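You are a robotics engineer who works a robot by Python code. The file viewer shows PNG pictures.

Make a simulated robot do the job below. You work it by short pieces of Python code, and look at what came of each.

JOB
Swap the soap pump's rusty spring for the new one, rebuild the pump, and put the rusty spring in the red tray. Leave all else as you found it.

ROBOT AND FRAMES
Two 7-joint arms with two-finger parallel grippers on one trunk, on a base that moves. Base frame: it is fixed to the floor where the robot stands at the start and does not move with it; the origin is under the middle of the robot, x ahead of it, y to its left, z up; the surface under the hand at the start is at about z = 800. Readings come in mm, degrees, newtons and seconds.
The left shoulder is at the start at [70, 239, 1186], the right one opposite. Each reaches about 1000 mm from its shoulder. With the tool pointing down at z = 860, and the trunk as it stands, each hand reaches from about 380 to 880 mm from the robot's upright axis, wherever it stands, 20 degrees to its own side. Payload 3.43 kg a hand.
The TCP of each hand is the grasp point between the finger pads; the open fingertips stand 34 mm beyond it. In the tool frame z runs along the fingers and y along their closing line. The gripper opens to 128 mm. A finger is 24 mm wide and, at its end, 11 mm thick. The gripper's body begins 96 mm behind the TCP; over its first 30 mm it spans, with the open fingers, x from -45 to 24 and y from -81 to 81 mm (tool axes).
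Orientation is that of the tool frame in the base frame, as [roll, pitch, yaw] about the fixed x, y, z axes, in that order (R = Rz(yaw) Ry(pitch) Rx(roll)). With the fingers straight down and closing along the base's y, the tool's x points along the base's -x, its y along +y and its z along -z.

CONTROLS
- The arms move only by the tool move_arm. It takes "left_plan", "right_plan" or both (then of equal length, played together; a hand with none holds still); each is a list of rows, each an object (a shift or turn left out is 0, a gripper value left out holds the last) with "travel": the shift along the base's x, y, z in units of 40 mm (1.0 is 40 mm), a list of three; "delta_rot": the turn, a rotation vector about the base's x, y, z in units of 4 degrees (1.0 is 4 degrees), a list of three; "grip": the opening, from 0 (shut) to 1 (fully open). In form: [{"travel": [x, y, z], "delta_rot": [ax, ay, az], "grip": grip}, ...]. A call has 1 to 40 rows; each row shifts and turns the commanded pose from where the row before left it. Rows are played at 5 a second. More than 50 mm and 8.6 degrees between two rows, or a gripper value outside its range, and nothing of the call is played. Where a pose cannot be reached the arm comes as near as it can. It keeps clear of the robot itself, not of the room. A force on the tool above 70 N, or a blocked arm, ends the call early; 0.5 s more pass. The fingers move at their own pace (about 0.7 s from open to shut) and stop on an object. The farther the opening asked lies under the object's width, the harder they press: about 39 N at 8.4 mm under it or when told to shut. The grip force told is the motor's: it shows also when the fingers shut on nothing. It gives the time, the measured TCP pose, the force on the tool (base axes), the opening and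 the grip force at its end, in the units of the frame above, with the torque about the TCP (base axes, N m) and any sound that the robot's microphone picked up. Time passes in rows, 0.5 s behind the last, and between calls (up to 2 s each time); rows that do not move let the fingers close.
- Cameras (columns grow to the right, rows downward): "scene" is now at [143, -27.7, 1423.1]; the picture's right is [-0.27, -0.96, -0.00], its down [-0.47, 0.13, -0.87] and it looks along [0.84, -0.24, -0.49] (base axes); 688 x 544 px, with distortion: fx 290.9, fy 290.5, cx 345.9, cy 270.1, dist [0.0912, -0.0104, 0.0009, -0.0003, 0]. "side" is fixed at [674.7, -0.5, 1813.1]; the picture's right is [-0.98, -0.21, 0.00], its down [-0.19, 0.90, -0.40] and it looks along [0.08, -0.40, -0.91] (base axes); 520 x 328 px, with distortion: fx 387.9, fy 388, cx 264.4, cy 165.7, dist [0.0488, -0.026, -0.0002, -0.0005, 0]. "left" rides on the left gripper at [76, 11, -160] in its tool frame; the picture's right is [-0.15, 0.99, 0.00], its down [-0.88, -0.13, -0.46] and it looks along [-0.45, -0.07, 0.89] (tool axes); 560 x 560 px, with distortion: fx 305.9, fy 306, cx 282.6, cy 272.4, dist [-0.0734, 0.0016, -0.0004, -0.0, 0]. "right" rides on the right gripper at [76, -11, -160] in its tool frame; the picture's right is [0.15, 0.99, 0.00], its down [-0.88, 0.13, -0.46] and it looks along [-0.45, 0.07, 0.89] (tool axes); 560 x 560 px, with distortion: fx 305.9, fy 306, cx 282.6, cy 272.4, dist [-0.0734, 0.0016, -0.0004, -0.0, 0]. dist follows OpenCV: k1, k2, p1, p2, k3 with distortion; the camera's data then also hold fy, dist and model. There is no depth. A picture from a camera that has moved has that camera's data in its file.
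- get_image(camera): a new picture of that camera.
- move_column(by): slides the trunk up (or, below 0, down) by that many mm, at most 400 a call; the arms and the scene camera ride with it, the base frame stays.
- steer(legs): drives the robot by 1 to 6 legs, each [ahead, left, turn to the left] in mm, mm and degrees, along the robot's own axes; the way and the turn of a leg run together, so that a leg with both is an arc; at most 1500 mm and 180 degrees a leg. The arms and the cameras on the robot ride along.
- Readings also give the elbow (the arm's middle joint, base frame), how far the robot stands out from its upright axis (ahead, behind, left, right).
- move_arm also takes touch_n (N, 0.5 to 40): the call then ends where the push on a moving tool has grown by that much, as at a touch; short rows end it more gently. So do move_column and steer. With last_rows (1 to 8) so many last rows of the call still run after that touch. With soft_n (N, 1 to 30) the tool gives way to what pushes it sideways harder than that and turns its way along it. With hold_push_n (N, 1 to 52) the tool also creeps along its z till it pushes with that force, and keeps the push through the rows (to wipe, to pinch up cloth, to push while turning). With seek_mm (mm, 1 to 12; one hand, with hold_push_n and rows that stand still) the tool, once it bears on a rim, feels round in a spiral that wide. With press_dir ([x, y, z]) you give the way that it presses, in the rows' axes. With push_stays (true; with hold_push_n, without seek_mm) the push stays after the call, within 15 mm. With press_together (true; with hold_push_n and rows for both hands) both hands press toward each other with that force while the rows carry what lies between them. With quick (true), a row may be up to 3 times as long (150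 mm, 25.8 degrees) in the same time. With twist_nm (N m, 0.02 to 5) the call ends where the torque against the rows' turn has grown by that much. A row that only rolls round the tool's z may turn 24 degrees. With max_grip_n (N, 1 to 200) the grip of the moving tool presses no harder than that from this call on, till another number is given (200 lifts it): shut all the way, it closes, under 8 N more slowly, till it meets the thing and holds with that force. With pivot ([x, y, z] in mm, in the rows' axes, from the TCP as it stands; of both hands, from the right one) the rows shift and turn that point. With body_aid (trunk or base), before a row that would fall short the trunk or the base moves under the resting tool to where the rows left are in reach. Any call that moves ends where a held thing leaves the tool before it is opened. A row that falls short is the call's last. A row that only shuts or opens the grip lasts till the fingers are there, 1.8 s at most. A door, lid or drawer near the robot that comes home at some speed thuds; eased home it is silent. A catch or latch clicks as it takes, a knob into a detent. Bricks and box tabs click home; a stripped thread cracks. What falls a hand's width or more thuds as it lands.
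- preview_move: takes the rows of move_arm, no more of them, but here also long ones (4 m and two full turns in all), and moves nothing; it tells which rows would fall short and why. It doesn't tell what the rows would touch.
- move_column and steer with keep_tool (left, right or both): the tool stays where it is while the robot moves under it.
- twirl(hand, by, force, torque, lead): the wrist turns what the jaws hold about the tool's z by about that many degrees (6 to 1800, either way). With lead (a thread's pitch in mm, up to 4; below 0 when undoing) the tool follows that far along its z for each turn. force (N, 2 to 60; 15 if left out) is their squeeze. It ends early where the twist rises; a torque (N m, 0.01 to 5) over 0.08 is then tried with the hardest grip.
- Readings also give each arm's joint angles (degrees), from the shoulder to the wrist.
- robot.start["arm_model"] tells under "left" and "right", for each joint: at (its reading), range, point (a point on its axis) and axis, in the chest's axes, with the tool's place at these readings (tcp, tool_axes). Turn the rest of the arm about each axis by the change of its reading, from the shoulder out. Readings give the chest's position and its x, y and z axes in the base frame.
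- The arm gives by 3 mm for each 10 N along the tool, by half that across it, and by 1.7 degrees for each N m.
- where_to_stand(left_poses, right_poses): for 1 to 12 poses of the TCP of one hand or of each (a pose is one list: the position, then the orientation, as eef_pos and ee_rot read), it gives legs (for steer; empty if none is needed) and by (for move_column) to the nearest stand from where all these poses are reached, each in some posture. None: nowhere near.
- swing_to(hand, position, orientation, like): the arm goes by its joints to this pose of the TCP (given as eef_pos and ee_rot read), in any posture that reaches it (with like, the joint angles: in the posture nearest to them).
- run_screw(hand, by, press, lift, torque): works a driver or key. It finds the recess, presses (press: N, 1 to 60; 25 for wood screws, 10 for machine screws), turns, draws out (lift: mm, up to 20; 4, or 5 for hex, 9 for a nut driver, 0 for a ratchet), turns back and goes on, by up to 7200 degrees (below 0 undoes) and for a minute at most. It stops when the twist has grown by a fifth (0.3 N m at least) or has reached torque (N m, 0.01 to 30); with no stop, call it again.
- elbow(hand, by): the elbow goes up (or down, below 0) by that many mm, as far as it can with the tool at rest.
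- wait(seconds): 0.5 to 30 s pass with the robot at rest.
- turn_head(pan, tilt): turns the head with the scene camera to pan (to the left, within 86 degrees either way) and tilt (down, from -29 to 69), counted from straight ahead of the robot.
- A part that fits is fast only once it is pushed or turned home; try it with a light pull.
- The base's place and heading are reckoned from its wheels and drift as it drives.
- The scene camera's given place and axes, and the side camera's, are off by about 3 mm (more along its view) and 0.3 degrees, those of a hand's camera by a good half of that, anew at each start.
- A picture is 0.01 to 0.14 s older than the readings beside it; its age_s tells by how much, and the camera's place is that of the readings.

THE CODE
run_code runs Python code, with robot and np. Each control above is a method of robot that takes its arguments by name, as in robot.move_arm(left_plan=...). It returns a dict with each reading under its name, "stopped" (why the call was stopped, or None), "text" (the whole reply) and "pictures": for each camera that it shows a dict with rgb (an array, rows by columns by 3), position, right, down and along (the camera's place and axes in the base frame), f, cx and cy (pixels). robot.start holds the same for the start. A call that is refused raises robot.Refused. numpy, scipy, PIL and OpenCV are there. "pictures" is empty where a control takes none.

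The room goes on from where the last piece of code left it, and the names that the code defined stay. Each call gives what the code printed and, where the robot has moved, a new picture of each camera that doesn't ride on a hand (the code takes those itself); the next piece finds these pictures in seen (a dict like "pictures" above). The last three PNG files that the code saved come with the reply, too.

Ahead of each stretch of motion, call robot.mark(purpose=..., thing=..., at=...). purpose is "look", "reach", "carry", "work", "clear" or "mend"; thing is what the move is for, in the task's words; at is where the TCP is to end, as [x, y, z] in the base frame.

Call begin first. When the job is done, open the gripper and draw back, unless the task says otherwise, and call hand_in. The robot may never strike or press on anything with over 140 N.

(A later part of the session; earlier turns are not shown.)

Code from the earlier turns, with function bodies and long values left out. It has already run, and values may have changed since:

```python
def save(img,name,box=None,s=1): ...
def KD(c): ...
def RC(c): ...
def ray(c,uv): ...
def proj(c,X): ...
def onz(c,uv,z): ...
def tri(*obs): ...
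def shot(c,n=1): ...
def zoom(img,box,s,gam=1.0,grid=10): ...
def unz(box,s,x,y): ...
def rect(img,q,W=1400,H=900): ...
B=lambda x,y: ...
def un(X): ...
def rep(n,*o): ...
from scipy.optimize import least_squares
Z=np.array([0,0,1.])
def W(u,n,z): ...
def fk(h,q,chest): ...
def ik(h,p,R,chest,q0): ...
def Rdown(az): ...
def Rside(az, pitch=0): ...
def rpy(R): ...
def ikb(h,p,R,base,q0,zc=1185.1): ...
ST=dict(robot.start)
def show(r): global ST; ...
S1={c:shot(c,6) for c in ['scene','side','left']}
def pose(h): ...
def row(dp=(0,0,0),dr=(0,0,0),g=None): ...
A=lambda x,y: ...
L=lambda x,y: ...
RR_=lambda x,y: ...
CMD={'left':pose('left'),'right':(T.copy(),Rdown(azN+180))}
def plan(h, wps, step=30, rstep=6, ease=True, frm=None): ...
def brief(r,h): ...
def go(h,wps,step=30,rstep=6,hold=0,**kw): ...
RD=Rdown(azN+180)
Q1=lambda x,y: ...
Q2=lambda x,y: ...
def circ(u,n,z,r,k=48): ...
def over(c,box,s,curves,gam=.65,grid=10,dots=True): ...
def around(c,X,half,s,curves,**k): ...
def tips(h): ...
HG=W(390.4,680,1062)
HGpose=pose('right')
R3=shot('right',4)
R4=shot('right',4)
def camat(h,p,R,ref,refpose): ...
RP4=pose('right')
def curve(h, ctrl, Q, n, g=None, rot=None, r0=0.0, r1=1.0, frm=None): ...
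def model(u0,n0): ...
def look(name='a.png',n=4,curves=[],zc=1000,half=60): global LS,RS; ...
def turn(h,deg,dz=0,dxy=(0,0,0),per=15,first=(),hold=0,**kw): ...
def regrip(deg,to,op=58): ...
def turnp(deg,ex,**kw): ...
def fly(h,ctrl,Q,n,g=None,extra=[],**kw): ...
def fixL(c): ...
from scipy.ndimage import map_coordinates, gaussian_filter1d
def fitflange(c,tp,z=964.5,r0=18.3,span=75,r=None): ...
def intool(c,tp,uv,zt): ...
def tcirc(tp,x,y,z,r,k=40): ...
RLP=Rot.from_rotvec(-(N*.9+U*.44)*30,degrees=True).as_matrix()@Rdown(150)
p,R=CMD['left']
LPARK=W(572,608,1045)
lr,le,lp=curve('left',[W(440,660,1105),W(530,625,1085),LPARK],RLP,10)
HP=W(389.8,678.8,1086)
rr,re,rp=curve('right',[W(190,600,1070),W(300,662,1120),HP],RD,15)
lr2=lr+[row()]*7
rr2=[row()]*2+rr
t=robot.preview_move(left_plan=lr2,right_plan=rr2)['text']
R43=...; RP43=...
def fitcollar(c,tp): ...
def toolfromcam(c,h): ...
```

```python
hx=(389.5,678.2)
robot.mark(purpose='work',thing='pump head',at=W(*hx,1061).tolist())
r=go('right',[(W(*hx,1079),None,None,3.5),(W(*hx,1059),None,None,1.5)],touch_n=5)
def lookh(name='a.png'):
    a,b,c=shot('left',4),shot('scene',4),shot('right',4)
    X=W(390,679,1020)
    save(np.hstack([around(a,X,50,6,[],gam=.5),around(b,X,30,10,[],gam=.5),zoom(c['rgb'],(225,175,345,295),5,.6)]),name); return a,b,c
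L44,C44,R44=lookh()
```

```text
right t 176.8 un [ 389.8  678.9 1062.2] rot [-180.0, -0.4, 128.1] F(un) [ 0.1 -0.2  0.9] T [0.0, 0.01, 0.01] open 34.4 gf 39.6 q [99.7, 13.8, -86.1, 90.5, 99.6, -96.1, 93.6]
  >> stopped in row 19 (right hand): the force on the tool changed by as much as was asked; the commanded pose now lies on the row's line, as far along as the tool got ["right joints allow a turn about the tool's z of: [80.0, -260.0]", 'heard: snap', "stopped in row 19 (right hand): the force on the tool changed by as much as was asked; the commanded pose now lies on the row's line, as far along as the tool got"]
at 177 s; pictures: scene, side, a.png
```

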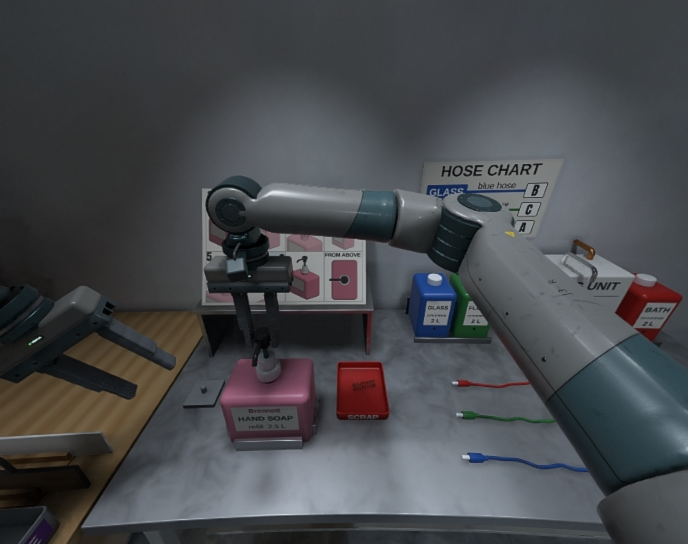

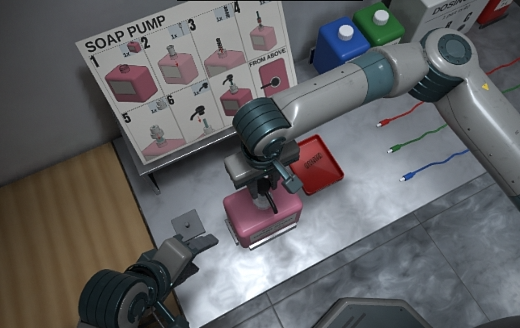

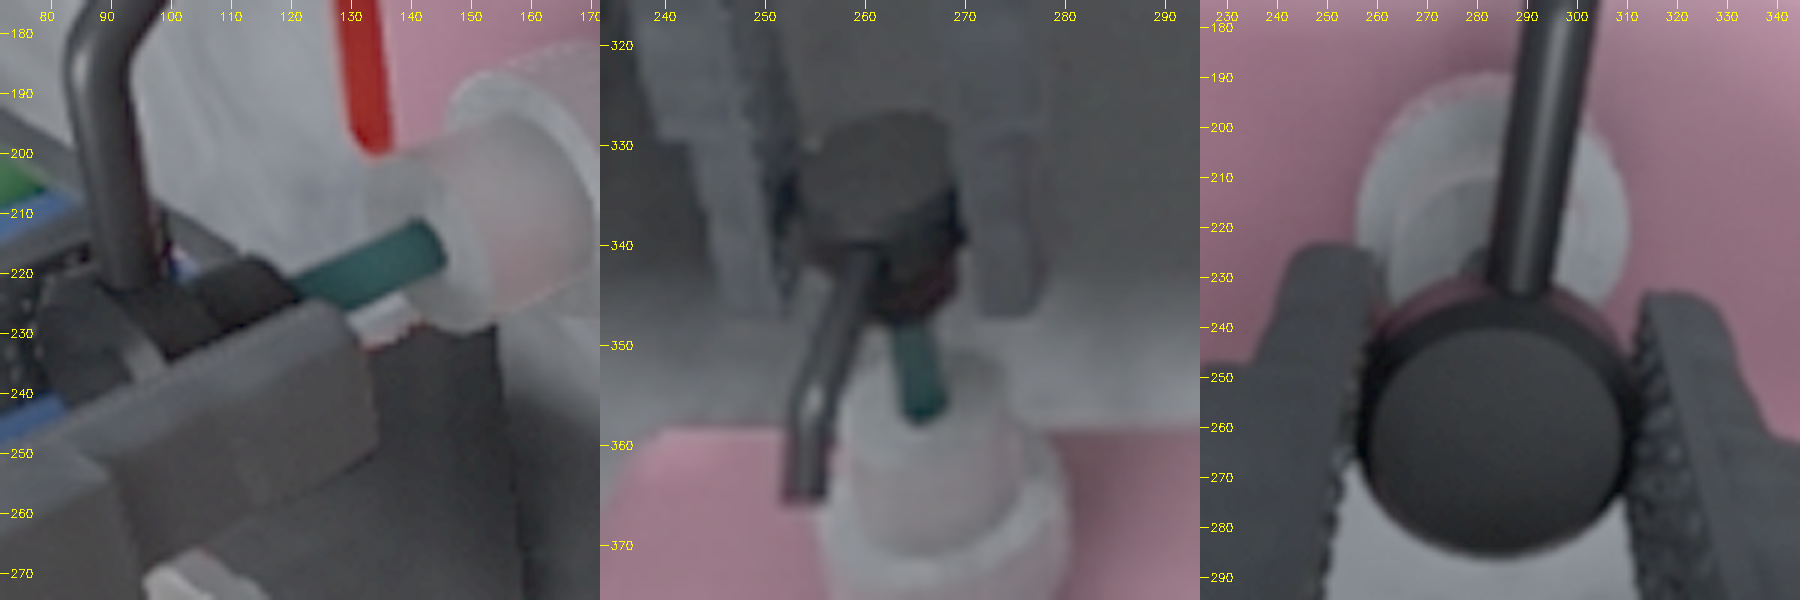

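```python
p=W(*hx,1062.2); CMD['right']=(p,RD)
r=go('right',[(p-4*Z,None,None,1.5)],hold=2,touch_n=12)
if r['stopped']: CMD['right']=(W(*hx,ST['right_eef_pos'][2]),RD)
r=go('right',[(p+1*Z,None,None,2.5)])
r=go('right',[(p+11*Z,None,None,0.7)],touch_n=2.5)
L45,C45,R45=lookh()
```

```text
right t 178.3 un [ 389.8  678.4 1062. ] rot [-179.7, -0.2, 128.0] F(un) [-1.1  0.6  9.3] T [-0.11, 0.09, -0.02] open 34.4 gf 39.2 q [99.6, 13.8, -86.1, 90.5, 99.4, -96.1, 93.6]
  >> None ['left_mean force: [-0.12, -0.24, -0.05]', 'right_mean force: [-0.88, -0.67, 8.66]', "right joints allow a turn about the tool's z of: [80.0, -260.0]"]
right t 179.8 un [ 390.2  678.5 1063.2] rot [-179.8, -0.3, 128.0] F(un) [ 0.3  0.2 -1.6] T [0.0, 0.0, -0.01] open 34.4 gf 39.1 q [99.7, 13.9, -85.9, 90.7, 99.6, -96.1, 93.7]
  >> None ["right joints allow a turn about the tool's z of: [80.0, -260.0]"]
right t 181.1 un [ 390.2  678.5 1063.2] rot [-179.8, -0.3, 128.0] F(un) [ 0.1  0.1 -1.5] T [-0.04, 0.03, 0.01] open 34.4 gf 39.2 q [99.7, 13.8, -85.9, 90.6, 99.6, -96.2, 93.7]
  >> stopped in row 4 (right hand): the force on the tool changed by as much as was asked; the commanded pose now lies on the row's line, as far along as the tool got ["right joints allow a turn about the tool's z of: [80.0, -260.0]", "stopped in row 4 (right hand): the force on the tool changed by as much as was asked; the commanded pose now lies on the row's line, as far along as the tool got"]
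at 181 s; pictures: scene, side, a.png
```

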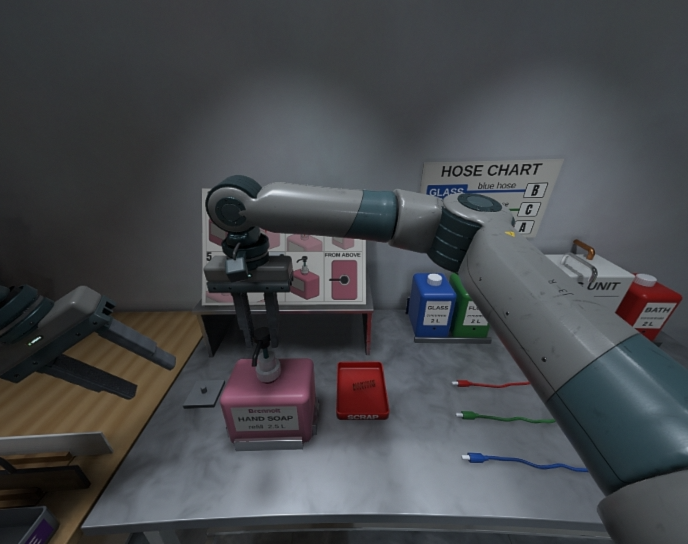

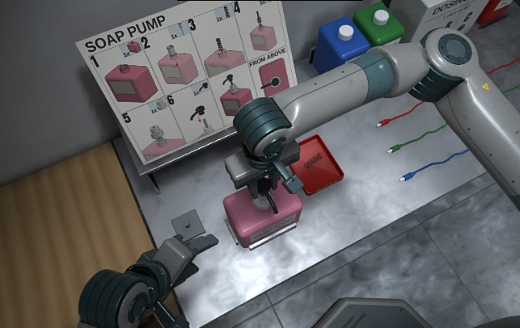

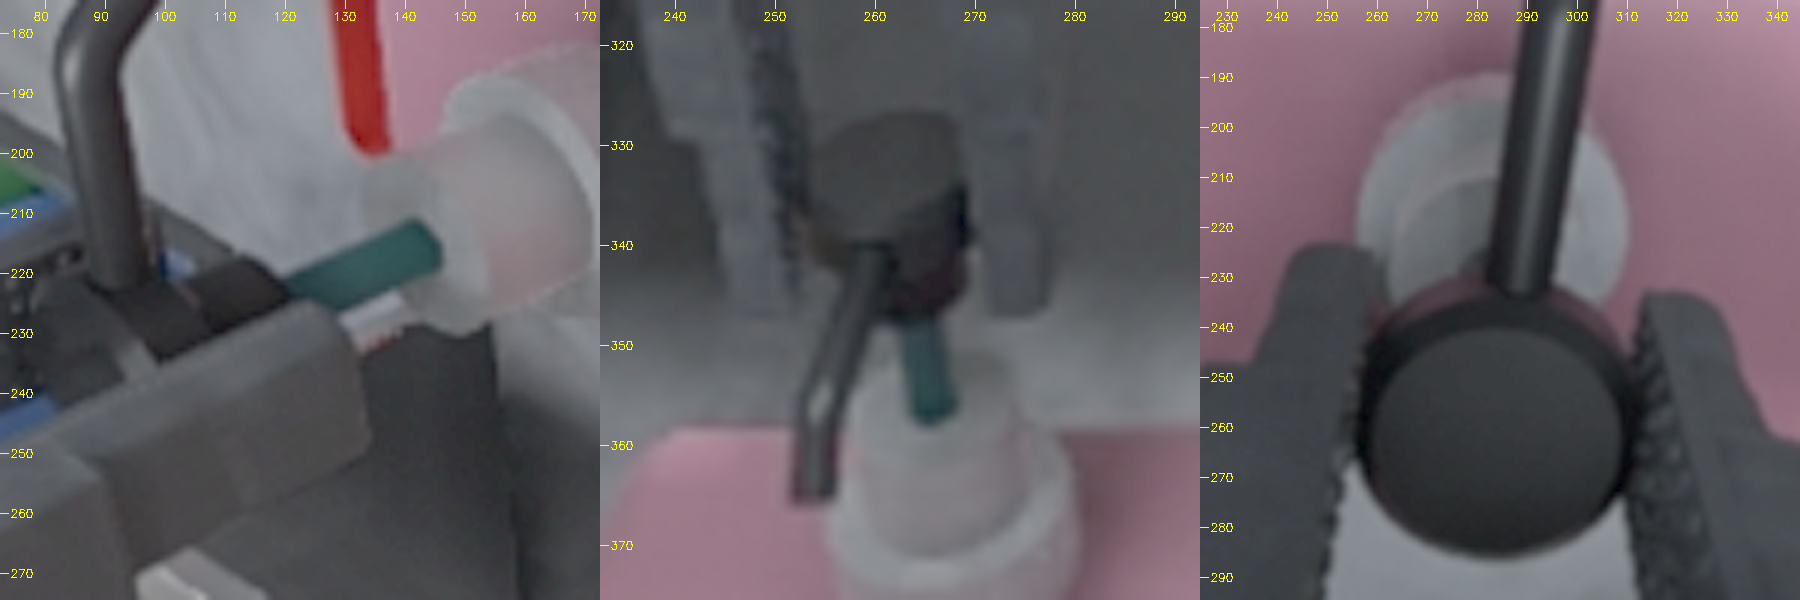

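```python
p=W(*hx,1063.2); CMD['right']=(p,RD)
E=W(235,620,1145)
robot.mark(purpose='clear',thing='pump head',at=E.tolist())
rows,end,_=curve('right',[W(389,678,1150),W(330,660,1155),E],RD,10,g=100,frm=(p,RD))
r=robot.move_arm(right_plan=[row(g=50/128),row(g=70/128),row()]+rows); brief(r,'right'); CMD['right']=end
F={c:shot(c,6) for c in ['scene','side','left','right']}
save(np.hstack([zoom(c['rgb'],(175,315,395,455),4,.65,0) for c in (S1['scene'],F['scene'])]),'a.png')
save(np.hstack([zoom(c['rgb'],(160,0,520,270),2,.8,0) for c in (S1['side'],F['side'])]),'b.png')
save(np.hstack([zoom(F['right']['rgb'],(200,130,500,330),3,.7,0),np.rot90(around(F['left'],W(390,679,1000),75,4,[],grid=0,gam=.6),-1)]),'d.png')
```

```text
right t 185.3 un [ 236.3  619.7 1145.9] rot [-179.7, -0.3, 128.1] F(un) [-0.3 -0.5 -0.4] T [-0.05, 0.0, -0.01] open 100.5 gf 0.1 q [109.3, 33.2, -82.6, 113.6, 112.4, -99.5, 99.3]
  >> None ["right joints allow a turn about the tool's z of: [80.0, -270.0]"]
at 185 s; pictures: scene, side, a.png, b.png, d.png
```

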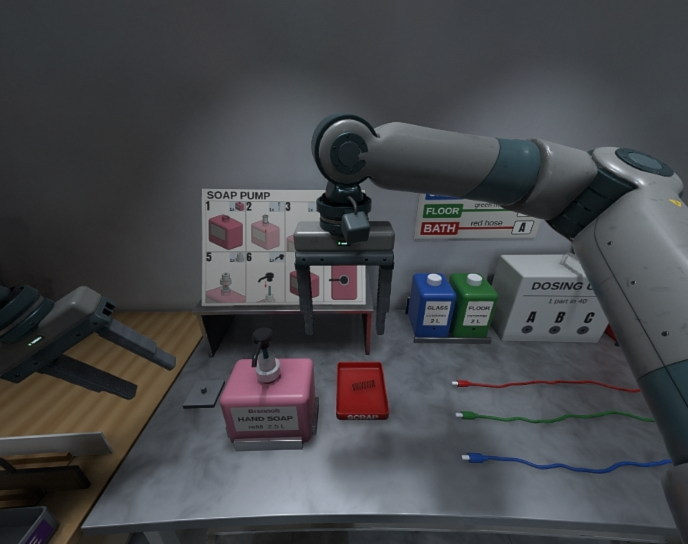

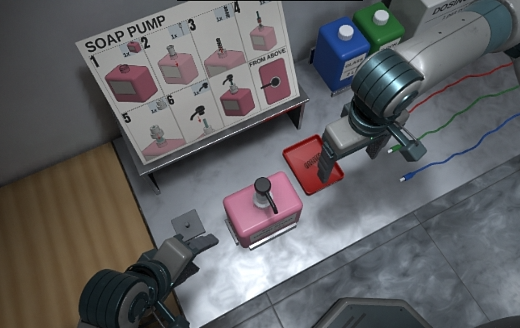

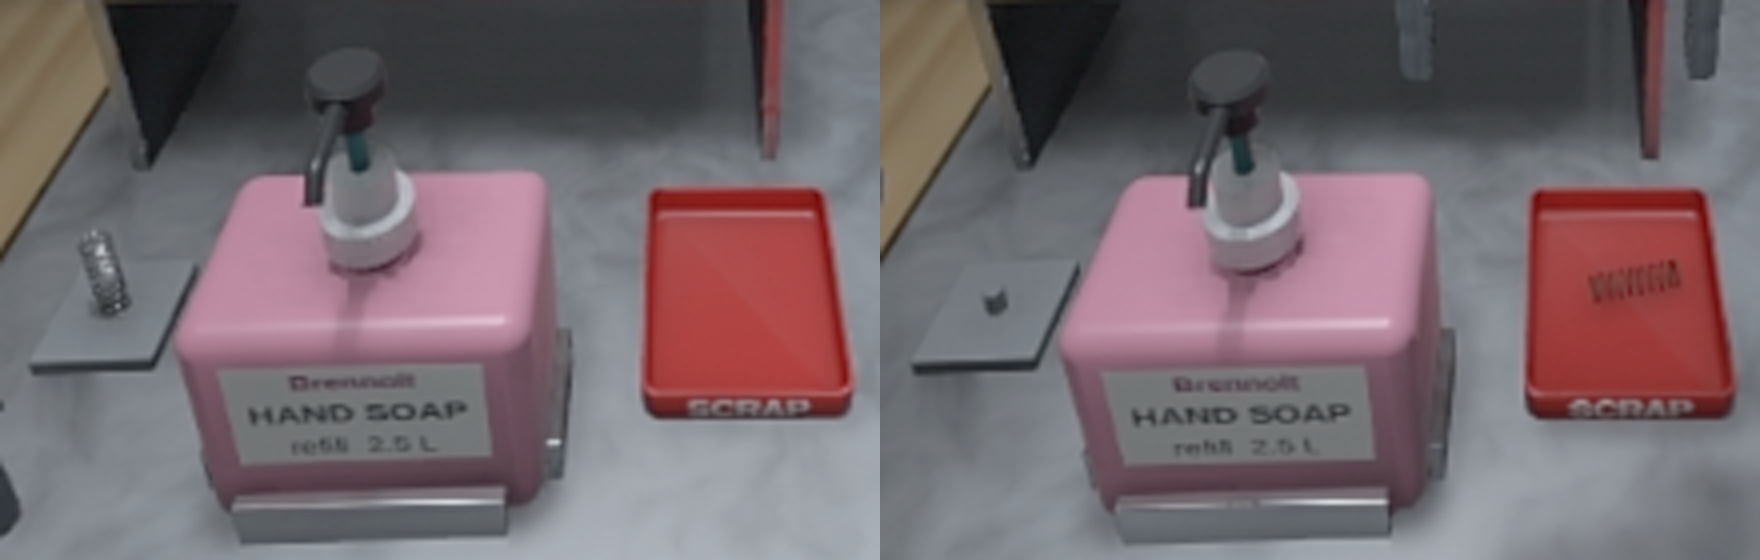

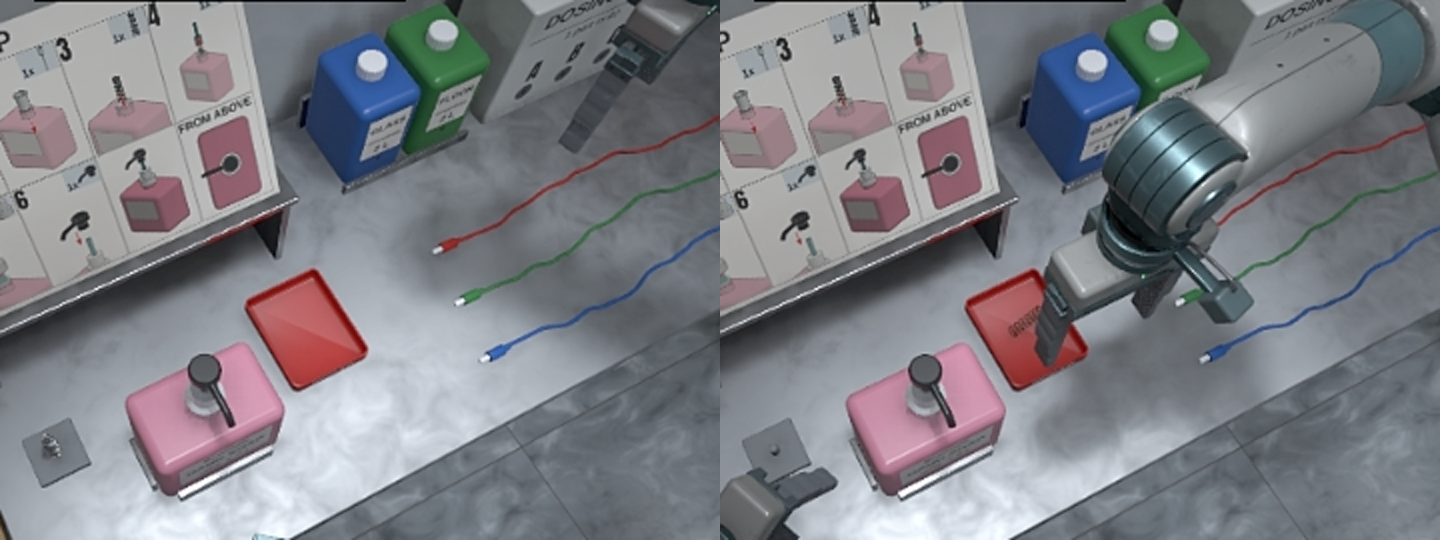

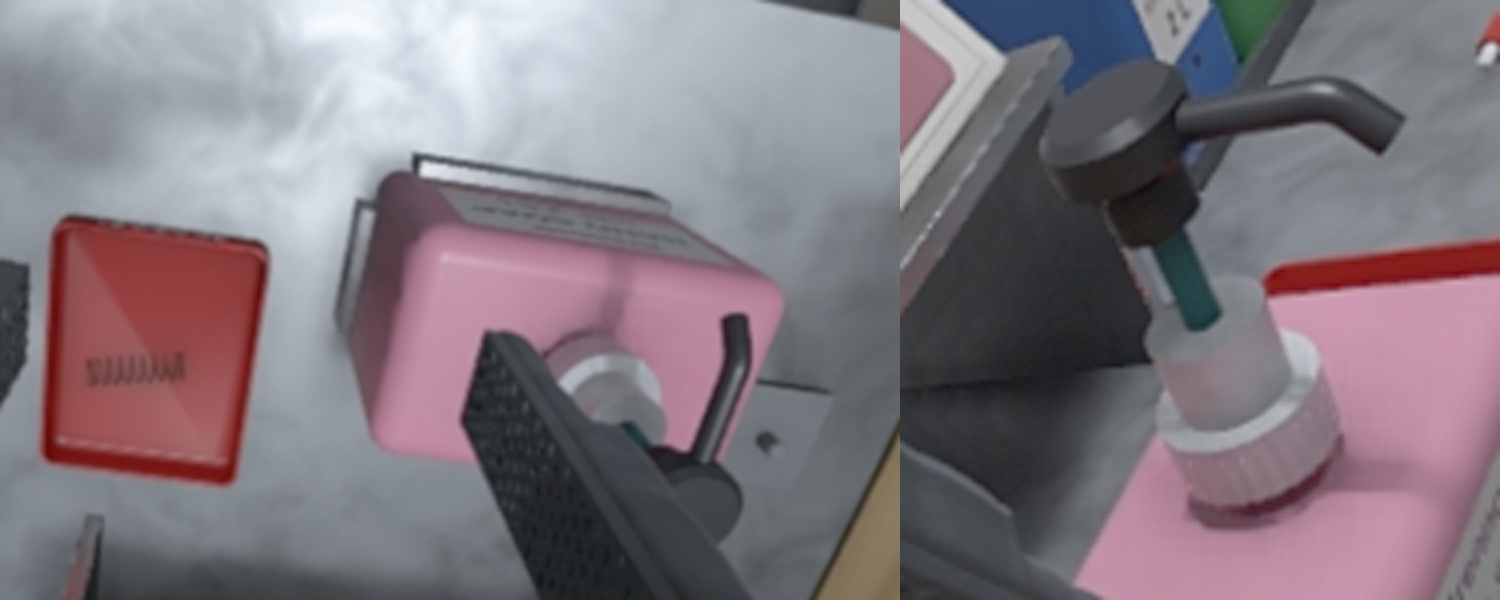

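Request:
hand_in()

```text
Handed in.
```

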